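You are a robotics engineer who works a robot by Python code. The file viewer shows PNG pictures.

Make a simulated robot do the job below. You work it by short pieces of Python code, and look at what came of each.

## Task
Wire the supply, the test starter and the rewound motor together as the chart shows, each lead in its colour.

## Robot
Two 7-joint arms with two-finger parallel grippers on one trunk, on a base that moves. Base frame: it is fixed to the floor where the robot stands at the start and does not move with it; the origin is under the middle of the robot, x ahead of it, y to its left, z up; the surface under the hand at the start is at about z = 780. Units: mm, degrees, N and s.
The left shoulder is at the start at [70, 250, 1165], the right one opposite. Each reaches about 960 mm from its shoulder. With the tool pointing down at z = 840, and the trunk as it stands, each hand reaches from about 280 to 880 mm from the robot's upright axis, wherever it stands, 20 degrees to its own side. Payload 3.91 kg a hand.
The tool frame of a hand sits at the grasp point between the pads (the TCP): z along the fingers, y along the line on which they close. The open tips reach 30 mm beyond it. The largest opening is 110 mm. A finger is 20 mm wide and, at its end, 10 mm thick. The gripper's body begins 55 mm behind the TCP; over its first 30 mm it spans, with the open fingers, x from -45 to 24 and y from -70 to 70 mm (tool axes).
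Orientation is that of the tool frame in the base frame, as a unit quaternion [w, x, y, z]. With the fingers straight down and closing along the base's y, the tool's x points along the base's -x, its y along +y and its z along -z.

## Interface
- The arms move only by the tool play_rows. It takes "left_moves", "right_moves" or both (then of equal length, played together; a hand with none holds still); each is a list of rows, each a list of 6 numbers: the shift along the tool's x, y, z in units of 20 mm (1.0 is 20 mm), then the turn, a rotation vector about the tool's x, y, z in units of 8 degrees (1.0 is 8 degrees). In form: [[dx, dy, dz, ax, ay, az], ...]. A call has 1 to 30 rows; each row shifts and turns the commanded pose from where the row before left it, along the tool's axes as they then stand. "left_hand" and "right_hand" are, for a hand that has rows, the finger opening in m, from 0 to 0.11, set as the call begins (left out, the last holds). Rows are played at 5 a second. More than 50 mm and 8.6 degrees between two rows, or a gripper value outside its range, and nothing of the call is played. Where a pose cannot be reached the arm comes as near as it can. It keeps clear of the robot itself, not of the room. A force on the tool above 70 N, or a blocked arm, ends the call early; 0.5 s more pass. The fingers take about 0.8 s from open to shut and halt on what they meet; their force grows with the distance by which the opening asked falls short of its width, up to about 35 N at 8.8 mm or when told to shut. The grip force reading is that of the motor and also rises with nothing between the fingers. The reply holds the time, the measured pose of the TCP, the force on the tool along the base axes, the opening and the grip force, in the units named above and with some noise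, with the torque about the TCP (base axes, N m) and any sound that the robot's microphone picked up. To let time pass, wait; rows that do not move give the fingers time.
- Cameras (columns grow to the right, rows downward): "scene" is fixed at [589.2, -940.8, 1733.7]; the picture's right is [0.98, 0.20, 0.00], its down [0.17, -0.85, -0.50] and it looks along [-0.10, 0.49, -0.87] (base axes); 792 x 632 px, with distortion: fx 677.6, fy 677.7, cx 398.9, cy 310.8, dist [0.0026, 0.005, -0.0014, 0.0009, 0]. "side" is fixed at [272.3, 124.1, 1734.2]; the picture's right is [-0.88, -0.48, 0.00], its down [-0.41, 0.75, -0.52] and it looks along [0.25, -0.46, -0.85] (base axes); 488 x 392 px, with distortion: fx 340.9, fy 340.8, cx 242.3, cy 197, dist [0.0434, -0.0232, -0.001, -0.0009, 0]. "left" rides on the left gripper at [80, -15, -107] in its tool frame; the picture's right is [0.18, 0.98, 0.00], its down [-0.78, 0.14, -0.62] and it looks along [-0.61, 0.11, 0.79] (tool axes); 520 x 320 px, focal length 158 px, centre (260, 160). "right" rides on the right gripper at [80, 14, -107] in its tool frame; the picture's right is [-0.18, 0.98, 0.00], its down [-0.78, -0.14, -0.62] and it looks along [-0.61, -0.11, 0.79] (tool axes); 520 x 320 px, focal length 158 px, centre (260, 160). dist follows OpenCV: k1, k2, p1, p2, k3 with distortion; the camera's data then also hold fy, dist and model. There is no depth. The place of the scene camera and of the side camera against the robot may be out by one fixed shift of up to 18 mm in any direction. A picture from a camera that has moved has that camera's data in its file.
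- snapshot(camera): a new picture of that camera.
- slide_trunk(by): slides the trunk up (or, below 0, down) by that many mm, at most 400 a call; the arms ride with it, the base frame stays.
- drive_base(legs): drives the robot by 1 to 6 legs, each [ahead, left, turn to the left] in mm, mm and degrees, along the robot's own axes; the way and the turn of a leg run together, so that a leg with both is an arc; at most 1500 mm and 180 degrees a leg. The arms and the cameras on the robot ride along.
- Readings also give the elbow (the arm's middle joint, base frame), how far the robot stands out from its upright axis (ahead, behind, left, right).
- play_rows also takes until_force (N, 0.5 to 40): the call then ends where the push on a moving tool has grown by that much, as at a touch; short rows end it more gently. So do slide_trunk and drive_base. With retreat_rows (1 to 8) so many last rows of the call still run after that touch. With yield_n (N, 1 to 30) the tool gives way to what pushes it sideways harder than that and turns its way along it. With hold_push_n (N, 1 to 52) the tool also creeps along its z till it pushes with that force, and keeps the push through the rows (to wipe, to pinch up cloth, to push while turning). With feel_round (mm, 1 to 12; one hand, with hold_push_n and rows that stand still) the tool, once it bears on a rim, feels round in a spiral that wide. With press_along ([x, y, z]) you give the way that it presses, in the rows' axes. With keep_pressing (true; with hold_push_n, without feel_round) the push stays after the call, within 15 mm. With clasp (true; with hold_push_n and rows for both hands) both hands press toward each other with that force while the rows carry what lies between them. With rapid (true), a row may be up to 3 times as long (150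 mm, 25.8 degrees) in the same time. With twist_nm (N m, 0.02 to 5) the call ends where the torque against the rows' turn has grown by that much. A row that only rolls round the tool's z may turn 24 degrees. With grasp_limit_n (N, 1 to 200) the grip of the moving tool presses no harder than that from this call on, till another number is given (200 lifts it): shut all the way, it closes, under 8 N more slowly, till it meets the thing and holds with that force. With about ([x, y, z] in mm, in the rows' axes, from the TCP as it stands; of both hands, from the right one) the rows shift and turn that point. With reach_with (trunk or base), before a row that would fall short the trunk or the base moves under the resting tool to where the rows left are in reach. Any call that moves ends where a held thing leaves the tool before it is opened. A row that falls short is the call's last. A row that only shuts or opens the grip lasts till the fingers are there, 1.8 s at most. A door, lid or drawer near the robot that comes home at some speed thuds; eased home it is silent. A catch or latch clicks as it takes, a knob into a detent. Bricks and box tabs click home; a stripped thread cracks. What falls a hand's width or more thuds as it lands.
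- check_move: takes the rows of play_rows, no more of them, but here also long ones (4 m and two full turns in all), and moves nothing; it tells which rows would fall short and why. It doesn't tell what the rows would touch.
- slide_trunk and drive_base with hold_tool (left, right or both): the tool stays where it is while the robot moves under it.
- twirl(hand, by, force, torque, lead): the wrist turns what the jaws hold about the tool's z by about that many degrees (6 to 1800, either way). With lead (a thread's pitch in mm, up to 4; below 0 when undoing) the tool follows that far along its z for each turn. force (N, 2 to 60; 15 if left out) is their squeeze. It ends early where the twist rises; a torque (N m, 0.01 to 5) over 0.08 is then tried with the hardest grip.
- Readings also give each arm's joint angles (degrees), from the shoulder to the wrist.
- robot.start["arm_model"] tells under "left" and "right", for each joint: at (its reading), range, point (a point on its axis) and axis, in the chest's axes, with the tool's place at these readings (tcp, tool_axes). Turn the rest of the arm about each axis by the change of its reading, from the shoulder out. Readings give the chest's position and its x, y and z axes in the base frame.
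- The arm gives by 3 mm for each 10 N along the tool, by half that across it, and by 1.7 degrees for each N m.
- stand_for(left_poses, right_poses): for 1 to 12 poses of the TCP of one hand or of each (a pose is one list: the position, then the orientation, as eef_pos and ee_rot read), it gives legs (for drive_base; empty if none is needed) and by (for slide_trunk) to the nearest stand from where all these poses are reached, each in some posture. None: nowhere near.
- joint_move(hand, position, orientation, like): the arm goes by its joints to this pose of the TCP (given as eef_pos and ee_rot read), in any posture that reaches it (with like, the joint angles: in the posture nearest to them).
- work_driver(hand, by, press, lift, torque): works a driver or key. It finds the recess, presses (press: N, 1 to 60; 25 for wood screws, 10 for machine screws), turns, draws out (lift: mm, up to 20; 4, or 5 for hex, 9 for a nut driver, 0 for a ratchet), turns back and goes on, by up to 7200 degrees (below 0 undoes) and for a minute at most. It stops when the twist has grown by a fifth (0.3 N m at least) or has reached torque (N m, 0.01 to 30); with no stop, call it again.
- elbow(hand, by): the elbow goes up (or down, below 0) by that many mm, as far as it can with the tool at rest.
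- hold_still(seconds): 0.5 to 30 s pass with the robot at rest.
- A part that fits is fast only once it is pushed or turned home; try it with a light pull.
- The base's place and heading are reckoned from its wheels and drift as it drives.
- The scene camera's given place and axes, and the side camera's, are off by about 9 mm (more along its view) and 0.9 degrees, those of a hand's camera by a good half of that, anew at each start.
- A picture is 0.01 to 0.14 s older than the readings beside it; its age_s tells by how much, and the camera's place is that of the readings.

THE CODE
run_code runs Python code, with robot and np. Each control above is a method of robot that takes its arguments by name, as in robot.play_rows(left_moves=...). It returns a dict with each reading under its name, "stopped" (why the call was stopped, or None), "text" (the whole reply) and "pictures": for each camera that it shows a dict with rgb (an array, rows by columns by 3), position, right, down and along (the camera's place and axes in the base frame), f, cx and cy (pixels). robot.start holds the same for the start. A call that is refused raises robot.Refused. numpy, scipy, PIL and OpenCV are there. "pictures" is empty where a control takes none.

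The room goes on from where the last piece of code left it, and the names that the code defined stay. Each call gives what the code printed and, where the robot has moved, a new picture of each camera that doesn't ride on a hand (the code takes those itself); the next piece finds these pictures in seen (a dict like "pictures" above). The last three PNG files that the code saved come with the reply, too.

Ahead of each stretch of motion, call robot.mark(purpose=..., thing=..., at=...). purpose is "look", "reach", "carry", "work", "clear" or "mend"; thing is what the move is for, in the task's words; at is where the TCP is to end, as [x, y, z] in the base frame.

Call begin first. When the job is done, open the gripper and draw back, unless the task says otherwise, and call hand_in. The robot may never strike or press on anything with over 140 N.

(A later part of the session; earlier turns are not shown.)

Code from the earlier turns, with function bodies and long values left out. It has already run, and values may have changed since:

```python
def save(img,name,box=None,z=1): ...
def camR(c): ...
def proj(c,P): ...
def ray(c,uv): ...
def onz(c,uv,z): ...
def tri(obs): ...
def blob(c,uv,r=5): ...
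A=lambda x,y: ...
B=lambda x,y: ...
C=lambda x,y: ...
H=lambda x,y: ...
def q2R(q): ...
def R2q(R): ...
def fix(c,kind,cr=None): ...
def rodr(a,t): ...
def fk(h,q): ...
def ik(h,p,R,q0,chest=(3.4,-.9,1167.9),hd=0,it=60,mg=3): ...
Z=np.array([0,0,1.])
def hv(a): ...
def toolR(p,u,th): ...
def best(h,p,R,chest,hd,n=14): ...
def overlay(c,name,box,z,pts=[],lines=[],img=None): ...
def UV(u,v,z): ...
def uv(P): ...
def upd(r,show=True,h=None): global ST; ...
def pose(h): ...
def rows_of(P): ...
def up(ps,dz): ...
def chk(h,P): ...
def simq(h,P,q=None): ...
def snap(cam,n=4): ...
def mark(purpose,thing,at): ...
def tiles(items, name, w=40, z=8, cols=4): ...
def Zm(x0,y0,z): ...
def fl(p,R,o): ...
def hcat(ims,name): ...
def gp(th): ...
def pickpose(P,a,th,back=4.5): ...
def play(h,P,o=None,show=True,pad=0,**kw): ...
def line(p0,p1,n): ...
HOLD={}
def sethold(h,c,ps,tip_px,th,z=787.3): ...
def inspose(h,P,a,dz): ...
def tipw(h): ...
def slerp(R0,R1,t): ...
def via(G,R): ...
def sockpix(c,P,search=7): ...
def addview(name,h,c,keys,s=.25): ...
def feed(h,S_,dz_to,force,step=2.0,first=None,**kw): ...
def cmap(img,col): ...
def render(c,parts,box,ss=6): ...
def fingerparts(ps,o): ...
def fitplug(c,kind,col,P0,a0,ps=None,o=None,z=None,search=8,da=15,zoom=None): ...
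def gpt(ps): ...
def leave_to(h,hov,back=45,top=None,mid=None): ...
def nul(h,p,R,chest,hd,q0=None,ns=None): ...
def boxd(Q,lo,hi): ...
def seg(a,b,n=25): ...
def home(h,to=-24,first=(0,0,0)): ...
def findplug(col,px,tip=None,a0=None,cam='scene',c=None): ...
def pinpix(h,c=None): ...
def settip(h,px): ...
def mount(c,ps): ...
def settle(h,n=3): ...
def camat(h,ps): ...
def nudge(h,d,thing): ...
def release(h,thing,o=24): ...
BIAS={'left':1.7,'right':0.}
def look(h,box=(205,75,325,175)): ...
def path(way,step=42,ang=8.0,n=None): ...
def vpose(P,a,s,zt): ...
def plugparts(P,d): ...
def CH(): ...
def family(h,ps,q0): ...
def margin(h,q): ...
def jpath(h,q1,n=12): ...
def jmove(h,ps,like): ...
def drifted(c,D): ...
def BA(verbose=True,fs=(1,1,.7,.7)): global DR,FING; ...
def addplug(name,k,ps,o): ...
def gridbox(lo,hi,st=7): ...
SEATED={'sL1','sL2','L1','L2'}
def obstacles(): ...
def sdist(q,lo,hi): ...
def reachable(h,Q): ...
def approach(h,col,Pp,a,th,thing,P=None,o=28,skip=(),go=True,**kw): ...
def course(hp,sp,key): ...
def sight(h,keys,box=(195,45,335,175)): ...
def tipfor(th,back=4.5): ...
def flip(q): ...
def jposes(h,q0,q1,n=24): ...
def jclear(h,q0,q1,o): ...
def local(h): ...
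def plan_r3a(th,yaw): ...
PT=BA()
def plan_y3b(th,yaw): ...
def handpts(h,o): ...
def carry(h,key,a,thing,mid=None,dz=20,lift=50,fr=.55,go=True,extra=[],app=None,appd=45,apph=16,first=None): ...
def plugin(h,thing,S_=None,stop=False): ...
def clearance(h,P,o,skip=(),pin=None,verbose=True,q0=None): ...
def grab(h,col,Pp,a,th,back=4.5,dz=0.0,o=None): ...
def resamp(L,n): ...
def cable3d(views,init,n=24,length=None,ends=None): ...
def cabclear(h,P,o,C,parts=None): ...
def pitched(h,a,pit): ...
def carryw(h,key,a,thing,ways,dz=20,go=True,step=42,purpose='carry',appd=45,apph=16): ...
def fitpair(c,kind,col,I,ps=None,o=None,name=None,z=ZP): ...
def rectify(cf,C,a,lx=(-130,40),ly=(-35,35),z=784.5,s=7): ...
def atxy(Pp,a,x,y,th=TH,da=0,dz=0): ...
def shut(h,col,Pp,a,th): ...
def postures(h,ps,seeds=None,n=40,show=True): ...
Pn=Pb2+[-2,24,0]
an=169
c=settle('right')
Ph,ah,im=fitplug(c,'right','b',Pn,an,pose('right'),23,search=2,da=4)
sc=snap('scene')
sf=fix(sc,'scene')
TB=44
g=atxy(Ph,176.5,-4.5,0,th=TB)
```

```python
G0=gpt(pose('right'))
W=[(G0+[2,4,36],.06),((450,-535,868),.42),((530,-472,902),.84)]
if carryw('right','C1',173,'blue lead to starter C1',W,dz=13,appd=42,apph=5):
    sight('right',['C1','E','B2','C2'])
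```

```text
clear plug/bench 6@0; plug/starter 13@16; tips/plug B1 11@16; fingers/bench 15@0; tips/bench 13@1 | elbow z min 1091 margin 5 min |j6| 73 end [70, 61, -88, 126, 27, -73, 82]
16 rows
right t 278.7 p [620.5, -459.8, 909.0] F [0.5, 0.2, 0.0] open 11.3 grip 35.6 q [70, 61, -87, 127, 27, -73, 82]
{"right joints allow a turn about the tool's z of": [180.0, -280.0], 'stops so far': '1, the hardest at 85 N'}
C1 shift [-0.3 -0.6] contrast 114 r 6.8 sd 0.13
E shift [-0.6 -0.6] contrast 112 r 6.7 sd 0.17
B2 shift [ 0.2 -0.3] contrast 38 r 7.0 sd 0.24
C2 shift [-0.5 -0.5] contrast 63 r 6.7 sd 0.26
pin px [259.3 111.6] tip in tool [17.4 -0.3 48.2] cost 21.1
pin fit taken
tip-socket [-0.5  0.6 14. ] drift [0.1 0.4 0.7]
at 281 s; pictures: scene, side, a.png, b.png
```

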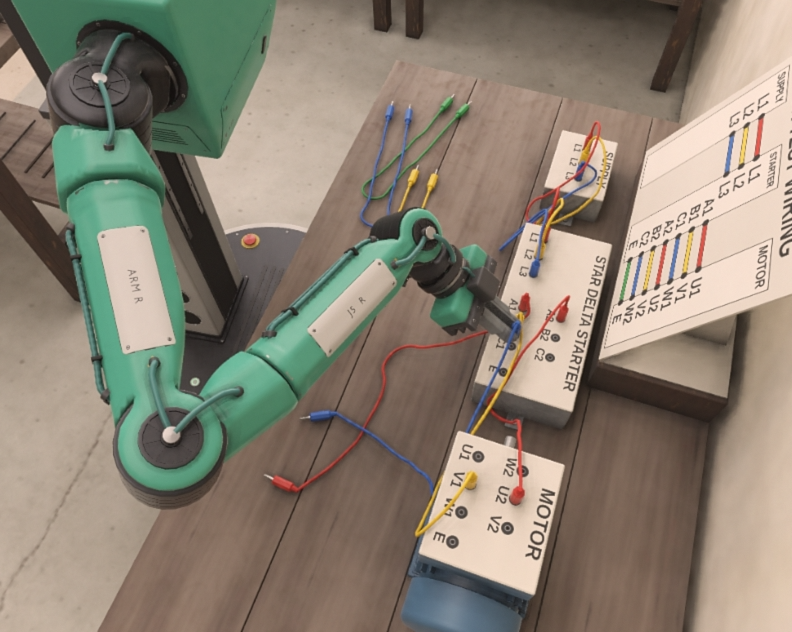

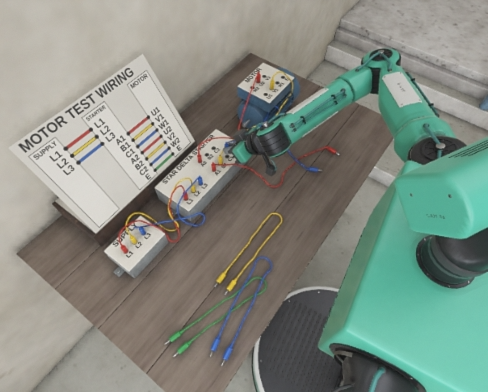

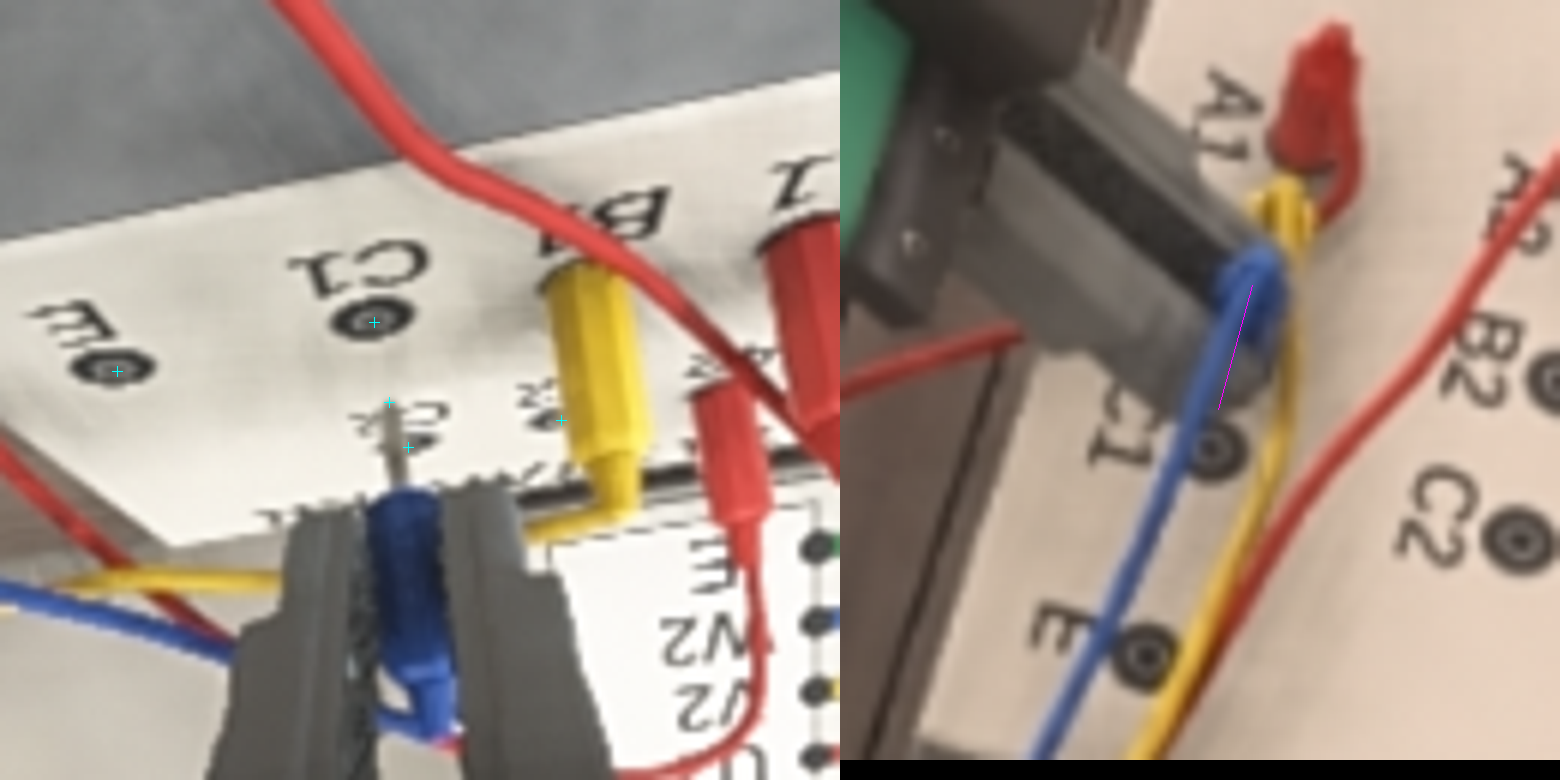

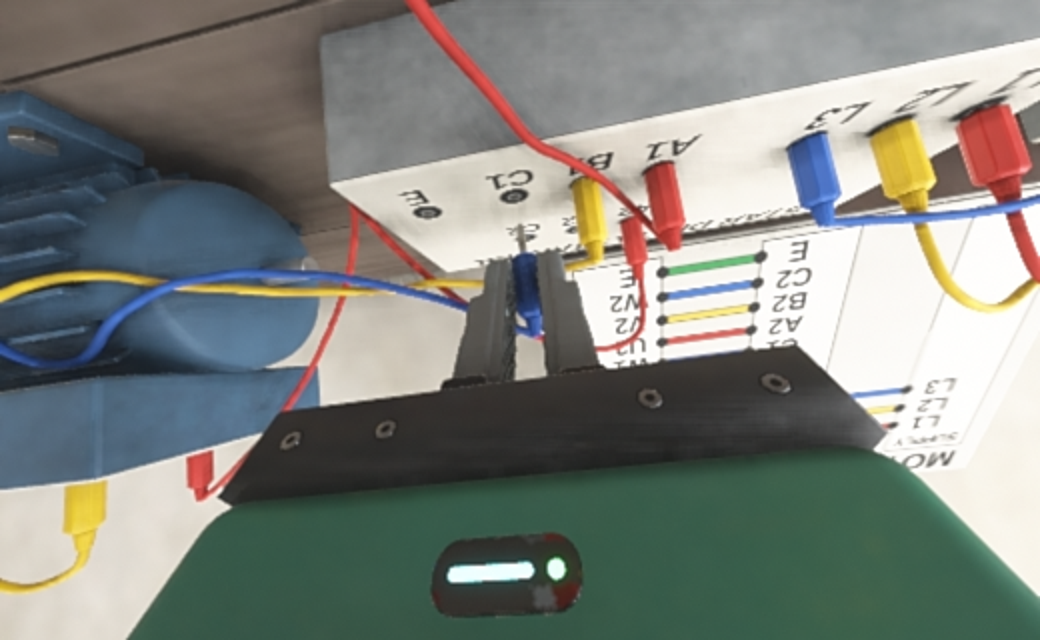

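```python
print(plugin('right','blue plug into starter C1'));look('right')
sc=snap('scene');sf=fix(sc,'scene');overlay(sf,'b.png',(250,330,570,590),4)
```

```text
socket offset [-1.  -0.  -0.1] res 0.64
above [ 2.4 -0.2  5.6] side shift [ 0.3  0.9 -0.4 -0. ]
tip-socket [-1.4 -1.7 -1.7]
F [ 2.5 -0.1  0.7] stopped in row 6 (right hand):
NOT IN
False
at 285 s; pictures: scene, side, a.png, b.png
```

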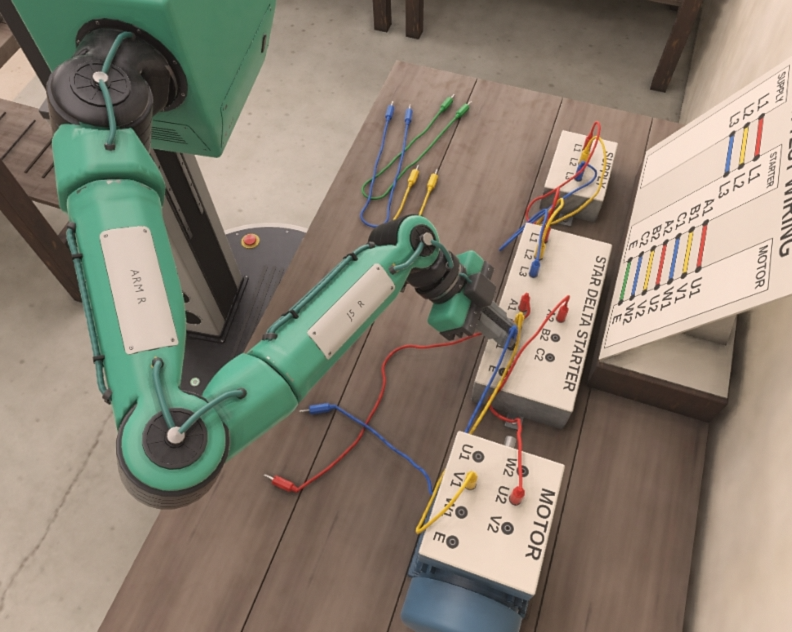

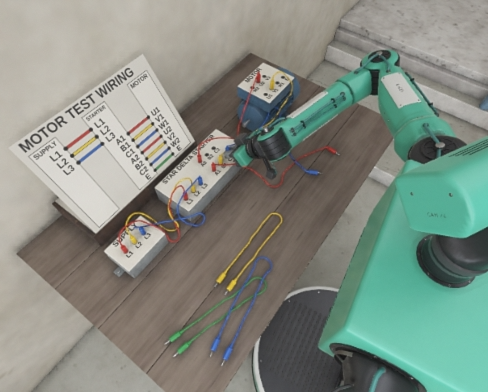

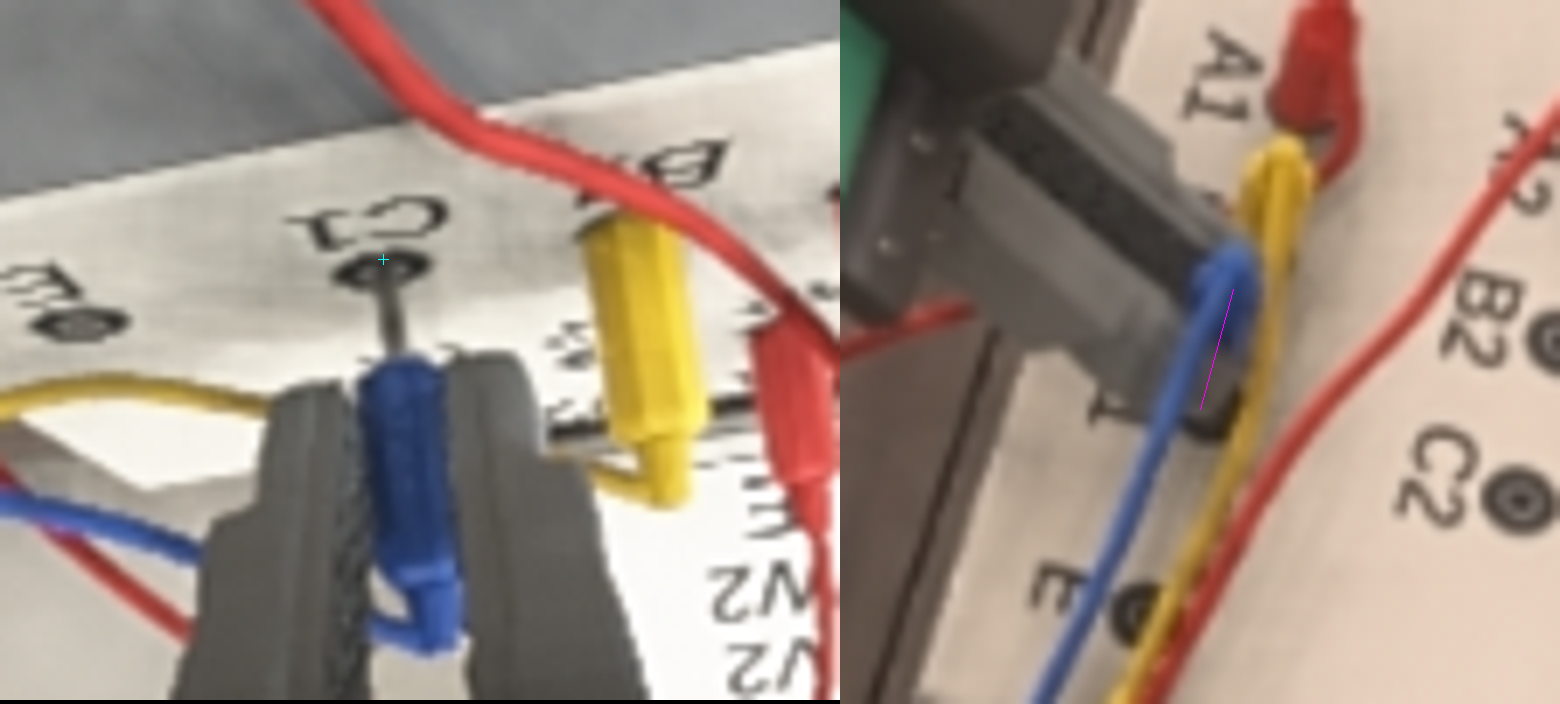

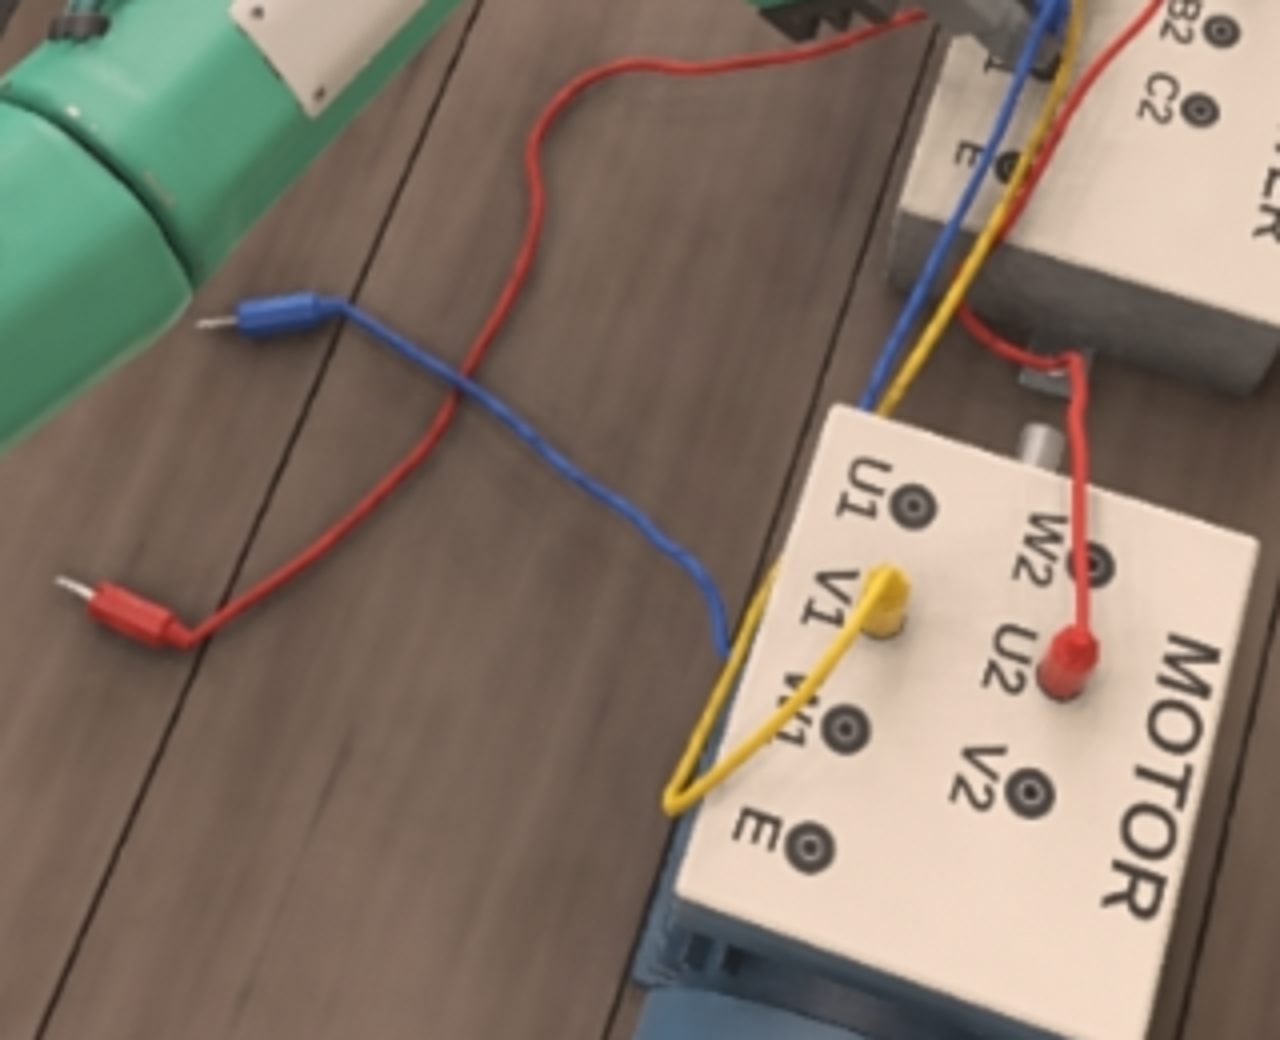

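```python
settle('right');print(tipw('right')-HOLD['right']['S'])
ok=nudge('right',-hv(173)*1.6,'blue plug into starter C1');print(ok)
if ok: SEATED.add('C1')
look('right')
```

```text
[-1.  -0.1 -0.7]
[-1.5 -0.7 -4.5] [2.0, -0.1, -0.1] stopped in row 6 (right hand):
tip-socket [  0.5  -0.9 -15.2]
F [2.0, -0.1, 18.3] heard snap None
pull [0.36, 0.01, -2.9] tip-socket [  0.2  -1.1 -14.9] heard None
True
at 289 s; pictures: scene, side, a.png
```

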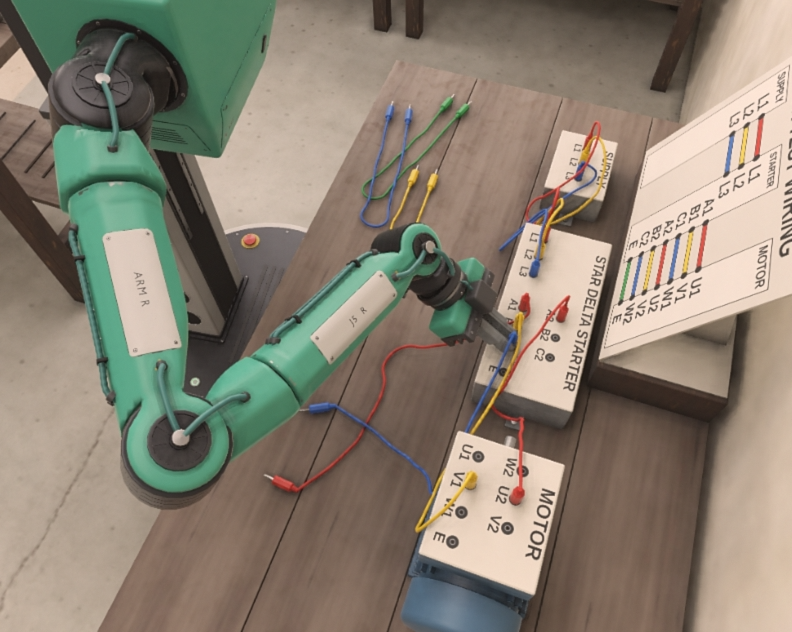

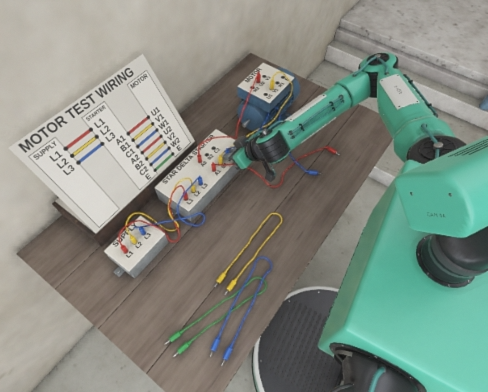

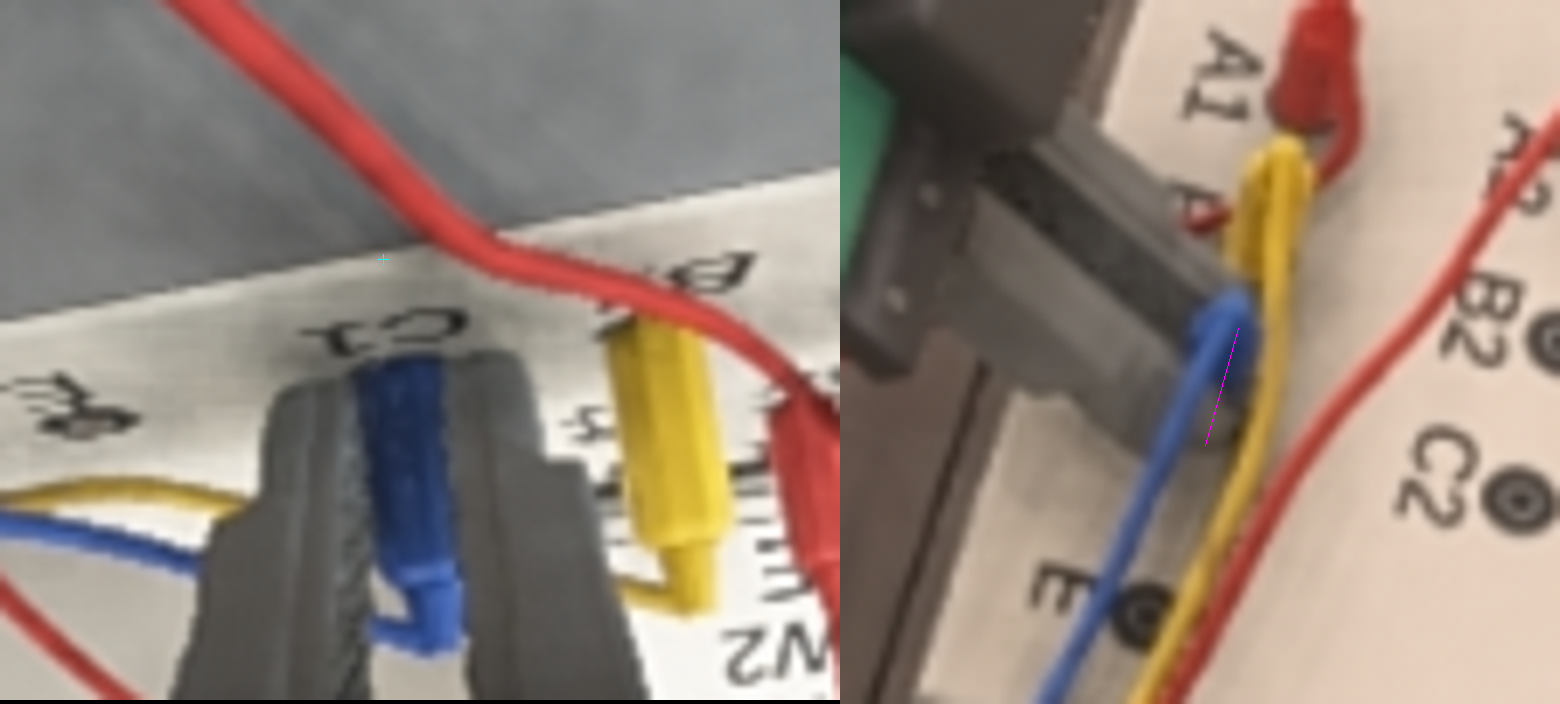

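```python
Pp,ap,im=findplug('b',(319,409),tip=(300,411));ap%=360;im.save('c.png')
TB=46;ay=ap-6
g=pickpose(Pp,ay,TB);hov=up(g,28)
p0=pose('right');G0=gpt(p0)
P=path([p0,via(G0-p0[1][:,2]*45+[-5,-1,5],p0[1]),via((500,-505,915),slerp(p0[1],hov[1],.42)),via((420,-565,860),slerp(p0[1],hov[1],.9)),hov])
if clearance('right',P+[g],18,('C1',)) and reachable('right',P+[g]):
    release('right','blue plug in starter C1',18);P[0]=pose('right')
    mark('reach','second plug of the blue lead',g[0]);r=play('right',P)
    c=settle('right');Ph,ah,im=fitplug(c,'right','b',Pp,ap,pose('right'),18,search=3,da=4);im.save('a.png');save(c,'b.png',z=2);print(Ph-Pp,ah-ap)
```

```text
scene b plug [ 381.6 -586.5  787.6] dir -160.7 fill 0.94
clear fingers/plug B1 4@0; tips/bench 1@18; fingers/neck B1 5@0; tips/starter 2@0; tips/plug B1 7@0 | elbow z min 1075 margin 5 min |j6| 71 end [68, 66, -97, 108, 96, -107, 32]
open 18.3 [0.4, -0.1, -0.4] None
right t 295.3 p [397.8, -585.2, 839.4] F [0.5, -0.5, 0.0] open 18.3 grip 0.1 q [68, 68, -94, 112, 97, -110, 33]
{"right joints allow a turn about the tool's z of": [140.0, -200.0], 'stops so far': '1, the hardest at 85 N'}
right b plug [ 381.1 -586.2  787.6] dir 199.1 fill 0.97
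[-0.5  0.3  0. ] -0.1499460187424404
at 295 s; pictures: scene, side, c.png, a.png, b.png
```

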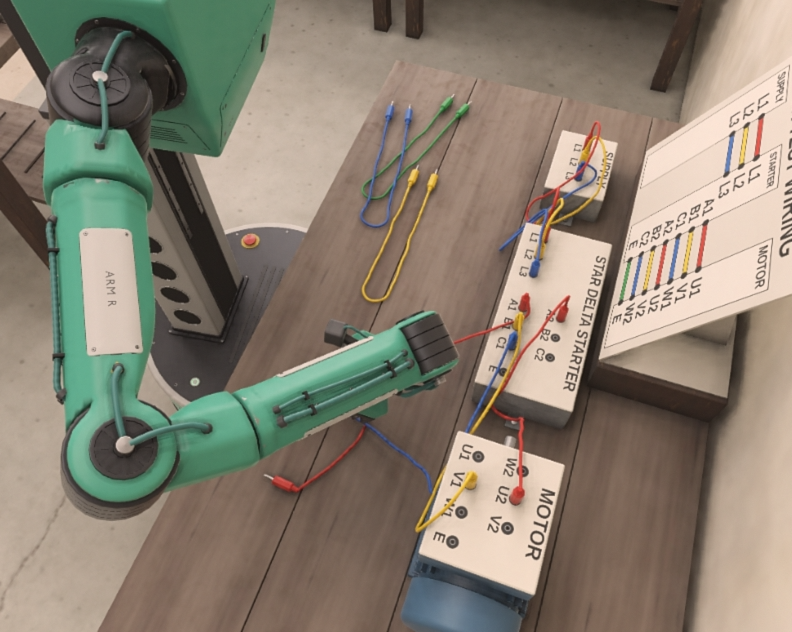

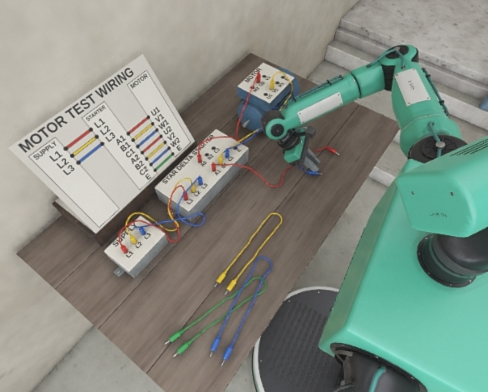

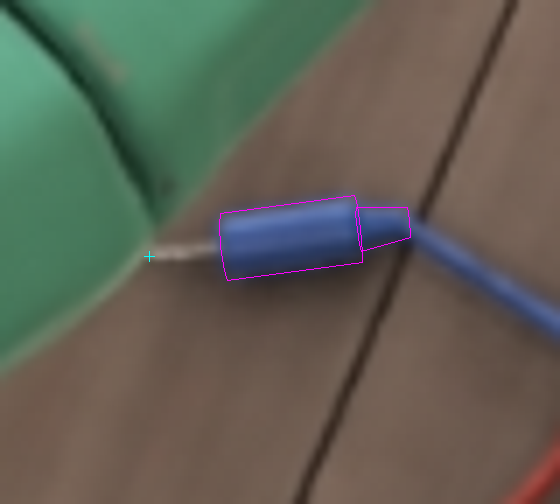

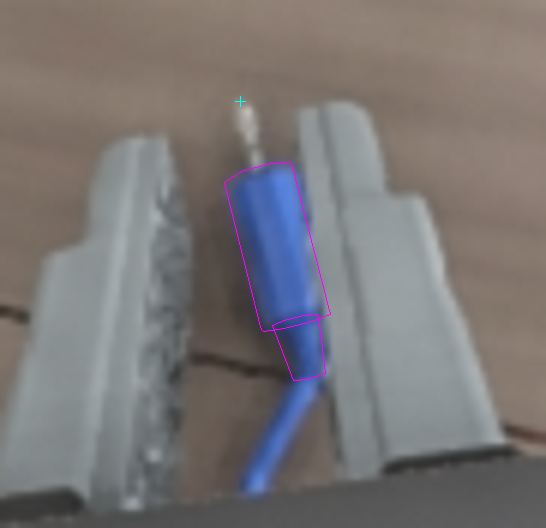

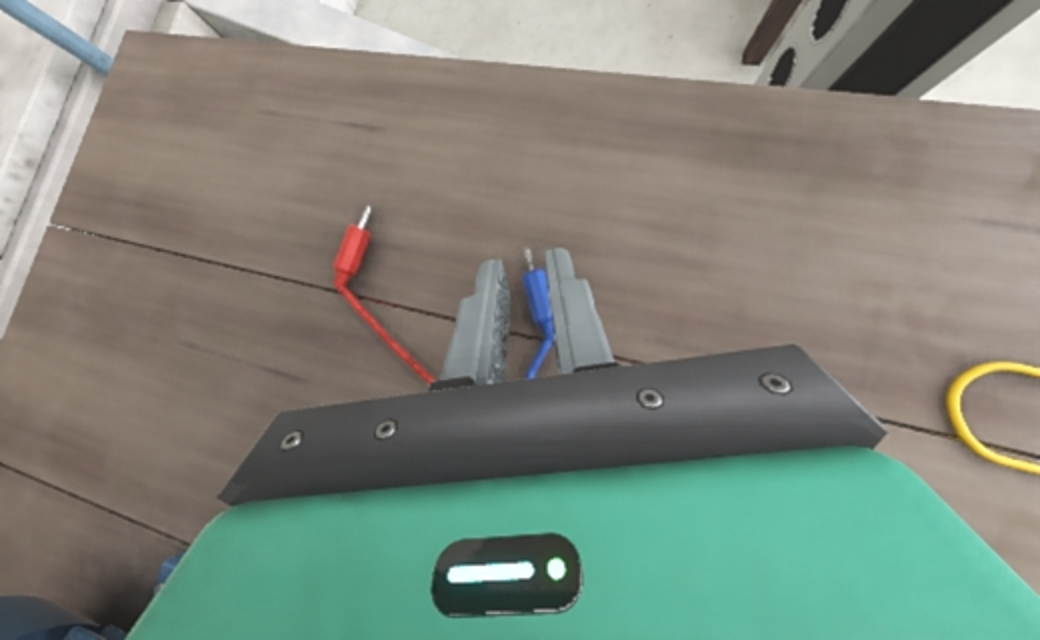

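```python
print(grab('right','b',Ph,ah-6,TB,back=5.0,dz=-0.2,o=26))
sc=snap('scene');sd=snap('side');sf,df=fix(sc,'scene'),fix(sd,'side')
hcat([overlay(sf,None,(380,400,540,580),5),overlay(df,None,(230,55,330,145),9)],'a.png')
```

```text
F [0.2, -0.5, 0.2]
open 11.1 F [0.05, 0.02, 0.86] aim err [-0.1  1.2 -0.5] z [-1.5 -1.5 -0.5]
right b plug [ 381.3 -585.1  788.3] dir 191.5 fill 0.99
tip in tool [19.5  0.5 50.8] dir off -1.5537833596829103
True
at 297 s; pictures: scene, side, c.png, a.png
```

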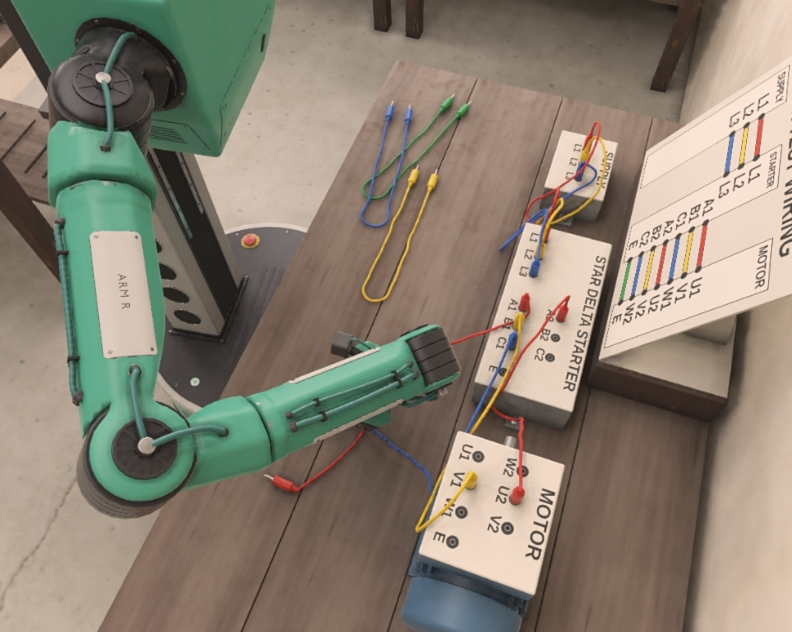

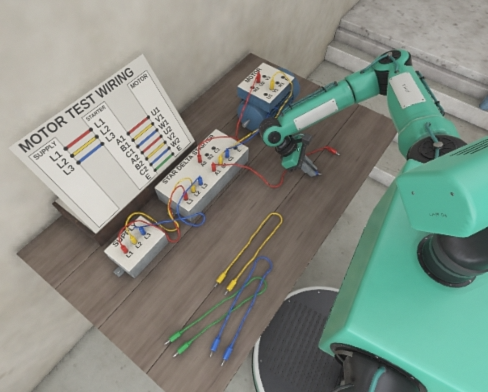

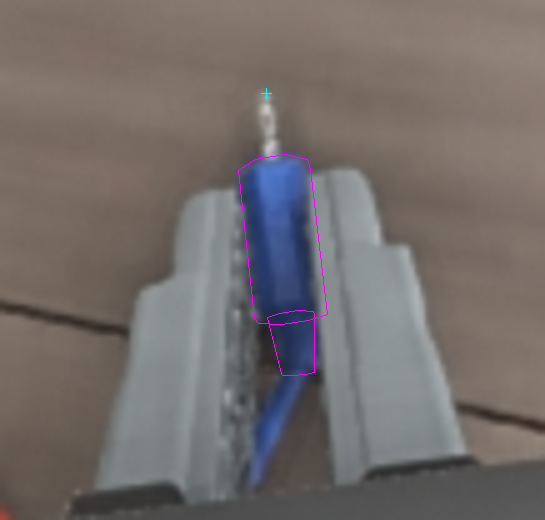

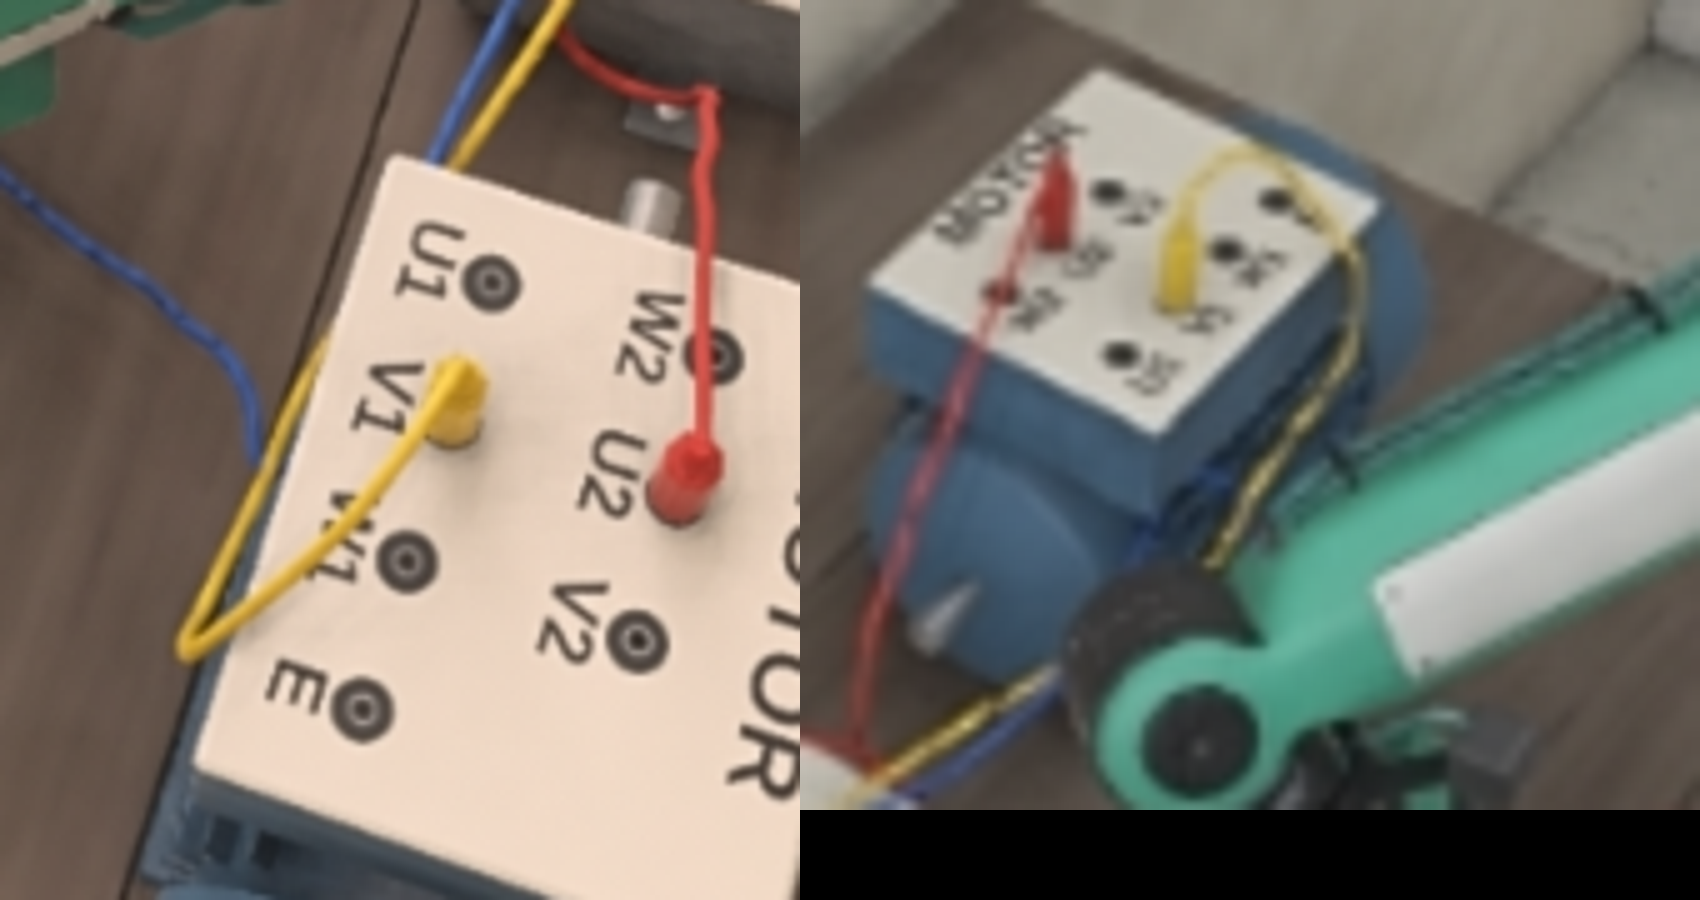

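```python
Yc=cable3d([(sf,np.array([(455,365),(410,445),(350,520),(280,585),(215,635),(187,655),(205,600),(255,485),(320,345)])/5+[380,400]-.5),(df,(np.array([(1185,205),(1210,165),(1255,148),(1305,190),(1355,255),(1355,340),(1300,420),(1215,560)])-[800,0])/9+[230,55]-.5)],
  [PT['V1']+Z*42,[600,-735,1015],[575,-760,990],[555,-770,930],[565,-710,890],[580,-655,875]],n=20);print(Yc.round())
e=inspose('right',PT['W1'],172,-15.5);print(cabclear('right',[up(e,60),up(e,35),up(e,15),e],12,Yc))
```

```text
cost 3.8 length 261
[[ 611. -706.  996.]
 [ 607. -714. 1006.]
 [ 603. -726. 1008.]
 [ 597. -737. 1002.]
 [ 591. -745.  993.]
 [ 585. -751.  982.]
 [ 578. -756.  971.]
 [ 571. -761.  960.]
 [ 566. -764.  948.]
 [ 563. -765.  934.]
 [ 561. -762.  921.]
 [ 561. -753.  912.]
 [ 563. -740.  905.]
 [ 566. -728.  899.]
 [ 568. -716.  891.]
 [ 570. -705.  883.]
 [ 572. -694.  875.]
 [ 575. -681.  870.]
 [ 578. -668.  870.]
 [ 580. -655.  875.]]
{'tips': (1, 2), 'fingers': (1, 2), 'body': (52, 3), 'camera': (116, 3)}
at 297 s; pictures: none, as the robot has not moved
```

```python
def carryw(h,key,a,thing,ways,dz=20,go=True,step=42,purpose='carry',appd=45,apph=16,app=None):
    p0=pose(h);hv1=inspose(h,PT[key],a,dz);G1=gpt(hv1)
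    way=[p0]+[via(G,slerp(p0[1],hv1[1],f) if np.isscalar(f) else f) for G,f in ways]+[via(G1+hv(a if app is None else app)*appd+Z*apph,hv1[1]),hv1]
    P=path(way,step=step);end=inspose(h,PT[key],a,-15.5);carryw.P=P
    ok=clearance(h,P,12,pin=1) and clearance(h,P+[end],12,verbose=False) and reachable(h,P+[end]);print(len(P)-1,'rows')
    if not(ok and go): return False
    mark(purpose,thing,end[0]);HOLD[h].update(key=key,a=a)
    for i in range(0,len(P)-1,30):
        r=play(h,P[i:i+31])
        if r['stopped']:return False
    return True
def plugin(h,thing,S_=None,stop=False):
    H_=HOLD[h];a=H_['a'];S_=(local(h) if S_ is None else S_)+hv(a)*BIAS[h];H_['S']=S_
    mark('work',thing,inspose(h,S_,a,-15.5)[0])
    r=play(h,path([pose(h),inspose(h,S_,a,5.0)],step=14),show=False)
    if r['stopped']:print(r['stopped']);return False
    T1=tipw(h);c=settle(h);cf=fix(c,h);H_['low']=c;e=[]
    for k in H_['M']:
        if np.linalg.norm(PT[k]-PT[H_['key']])>110: continue
        Q=PT[k]+S_-hv(a)*BIAS[h]-PT[H_['key']];u,q,rad,sd_=sockpix(cf,Q,3)
        if q>30 and sd_<.35: e.append((u-proj(cf,Q)[0])[0]*.85)
    print('above',tipw(h)-S_,T1-S_,'side shift',np.array(e))
    if e: S_=H_['S']=S_+pose(h)[1][:,1]*np.clip(np.median(e),-2,2)
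    dd=S_-tipw(h);fa=dd@hv(a);first=(dd-hv(a)*fa*.45)*[1,1,0]
    r=feed(h,S_,-9 if not stop else -5,8,step=2.6,show=False,first=first);d=(tipw(h)-S_)[2];F=np.array(r[h+'_ft_force']);print('F',F,r['stopped'] and r['stopped'][:30])
    if stop: return None
    if d>-3.5: print('NOT IN');return False
    ok=home(h,first=np.clip(F*[.3,.3,0],-1.2,1.2))
    if ok: SEATED.add(H_['key'])
    return ok
G0=gpt(pose('right'))
W=[(G0+[3,-4,38],.05),((450,-660,900),.42),((525,-765,1000),.85)]
if carryw('right','W1',181,'blue lead to motor W1',W,dz=11,appd=45,apph=5,app=250):
    sight('right',['U1','W1','mE','V2','W2'])
```

```text
clear plug/bench 7@0; plug/motor 11@16; fingers/bench 15@0; tips/plug V1 13@16; tips/neck V1 13@16 | elbow z min 1084 margin 7 min |j6| 45 end [83, 96, -85, 113, 75, -46, 21]
16 rows
right t 300.7 p [584.1, -741.8, 1014.2] F [-0.5, -2.1, -0.1] open 11.1 grip 35.2 q [80, 97, -82, 113, 75, -46, 22]
{"right joints allow a turn about the tool's z of": [150.0, -190.0], 'stops so far': '1, the hardest at 85 N'}
U1 shift [0.7 2.3] contrast 119 r 6.8 sd 0.13
W1 shift [0.5 2.3] contrast 95 r 6.7 sd 0.25
mE shift [0.8 2.2] contrast 121 r 6.9 sd 0.12
V2 shift [0.5 1.5] contrast 63 r 6.8 sd 0.19
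W2 shift [0.5 1.4] contrast 48 r 6.7 sd 0.36
pin px [259.1 108.9] tip in tool [19.2 -0.2 50.5] cost 33.7
pin fit taken
tip-socket [-0.1 -1.  12.2] drift [1.2 0.8 1.7]
at 301 s; pictures: scene, side, a.png, b.png
```

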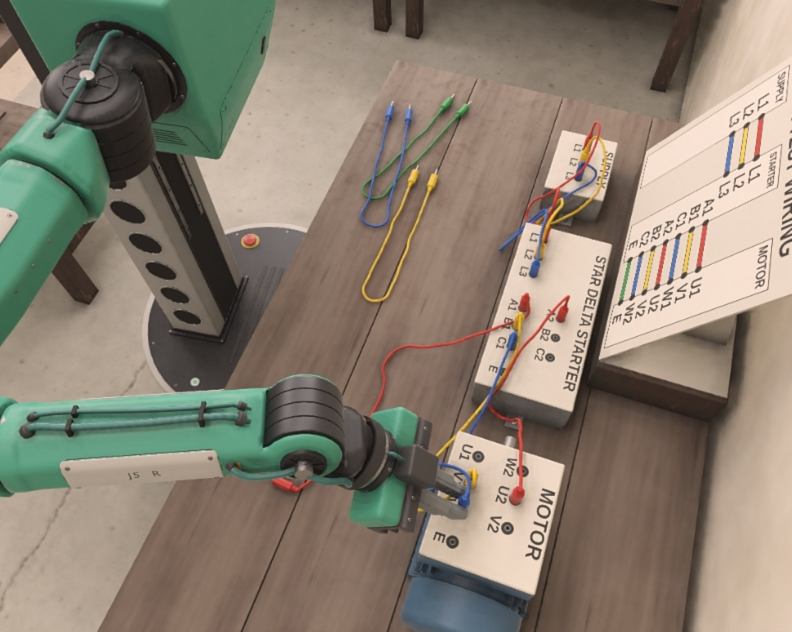

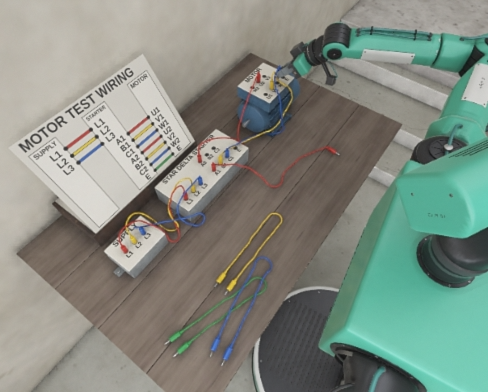

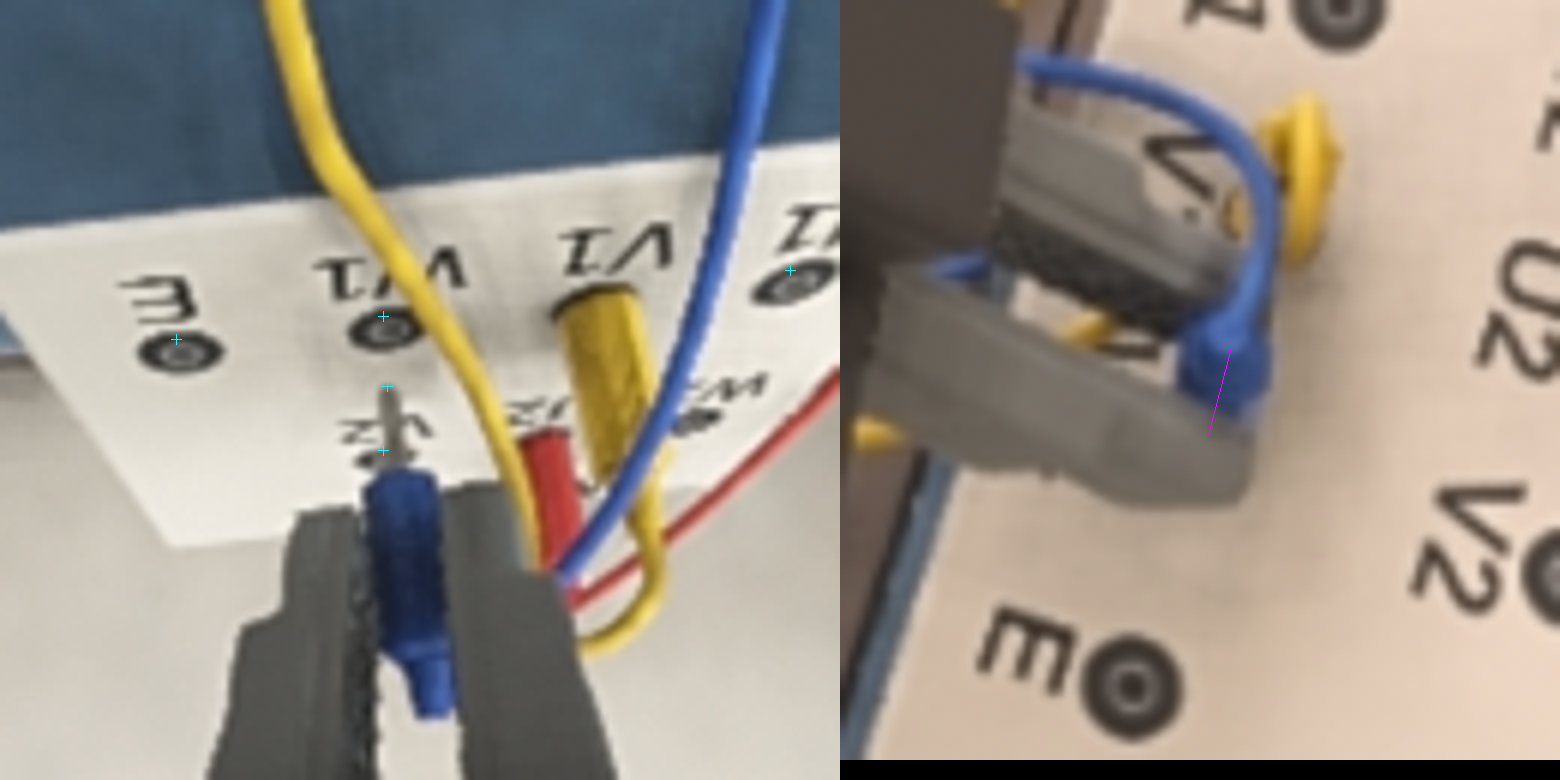

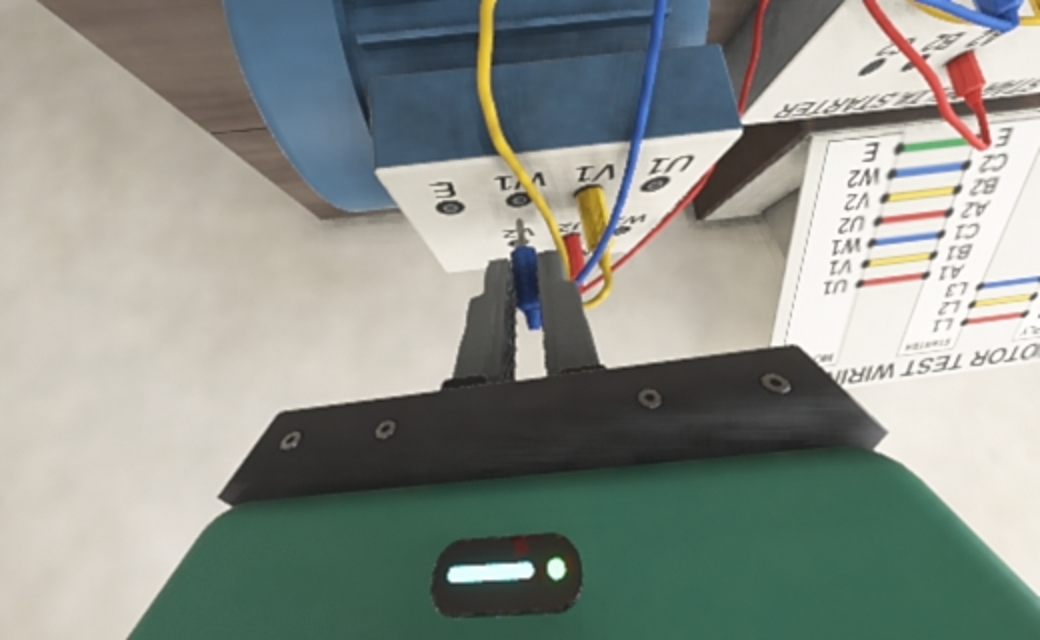

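```python
print(plugin('right','blue plug into motor W1'));look('right')
```

```text
socket offset [1.1 0.2 1.8] res 0.79
above [-0.2  0.1  5. ] [-0.4 -1.   5. ] side shift [ 0.1 -0.2 -0.4 -0.2]
tip-socket [-2.4 -2.8 -7.5]
F [-5.5  1.8  3.4] None
tip-socket [ -1.2  -0.  -16.5]
F [-0.9, -2.1, 15.8] heard snap None
pull [-2.37, -0.25, 3.93] tip-socket [ -1.4  -0.  -16.5] heard None
True
at 306 s; pictures: scene, side, a.png
```

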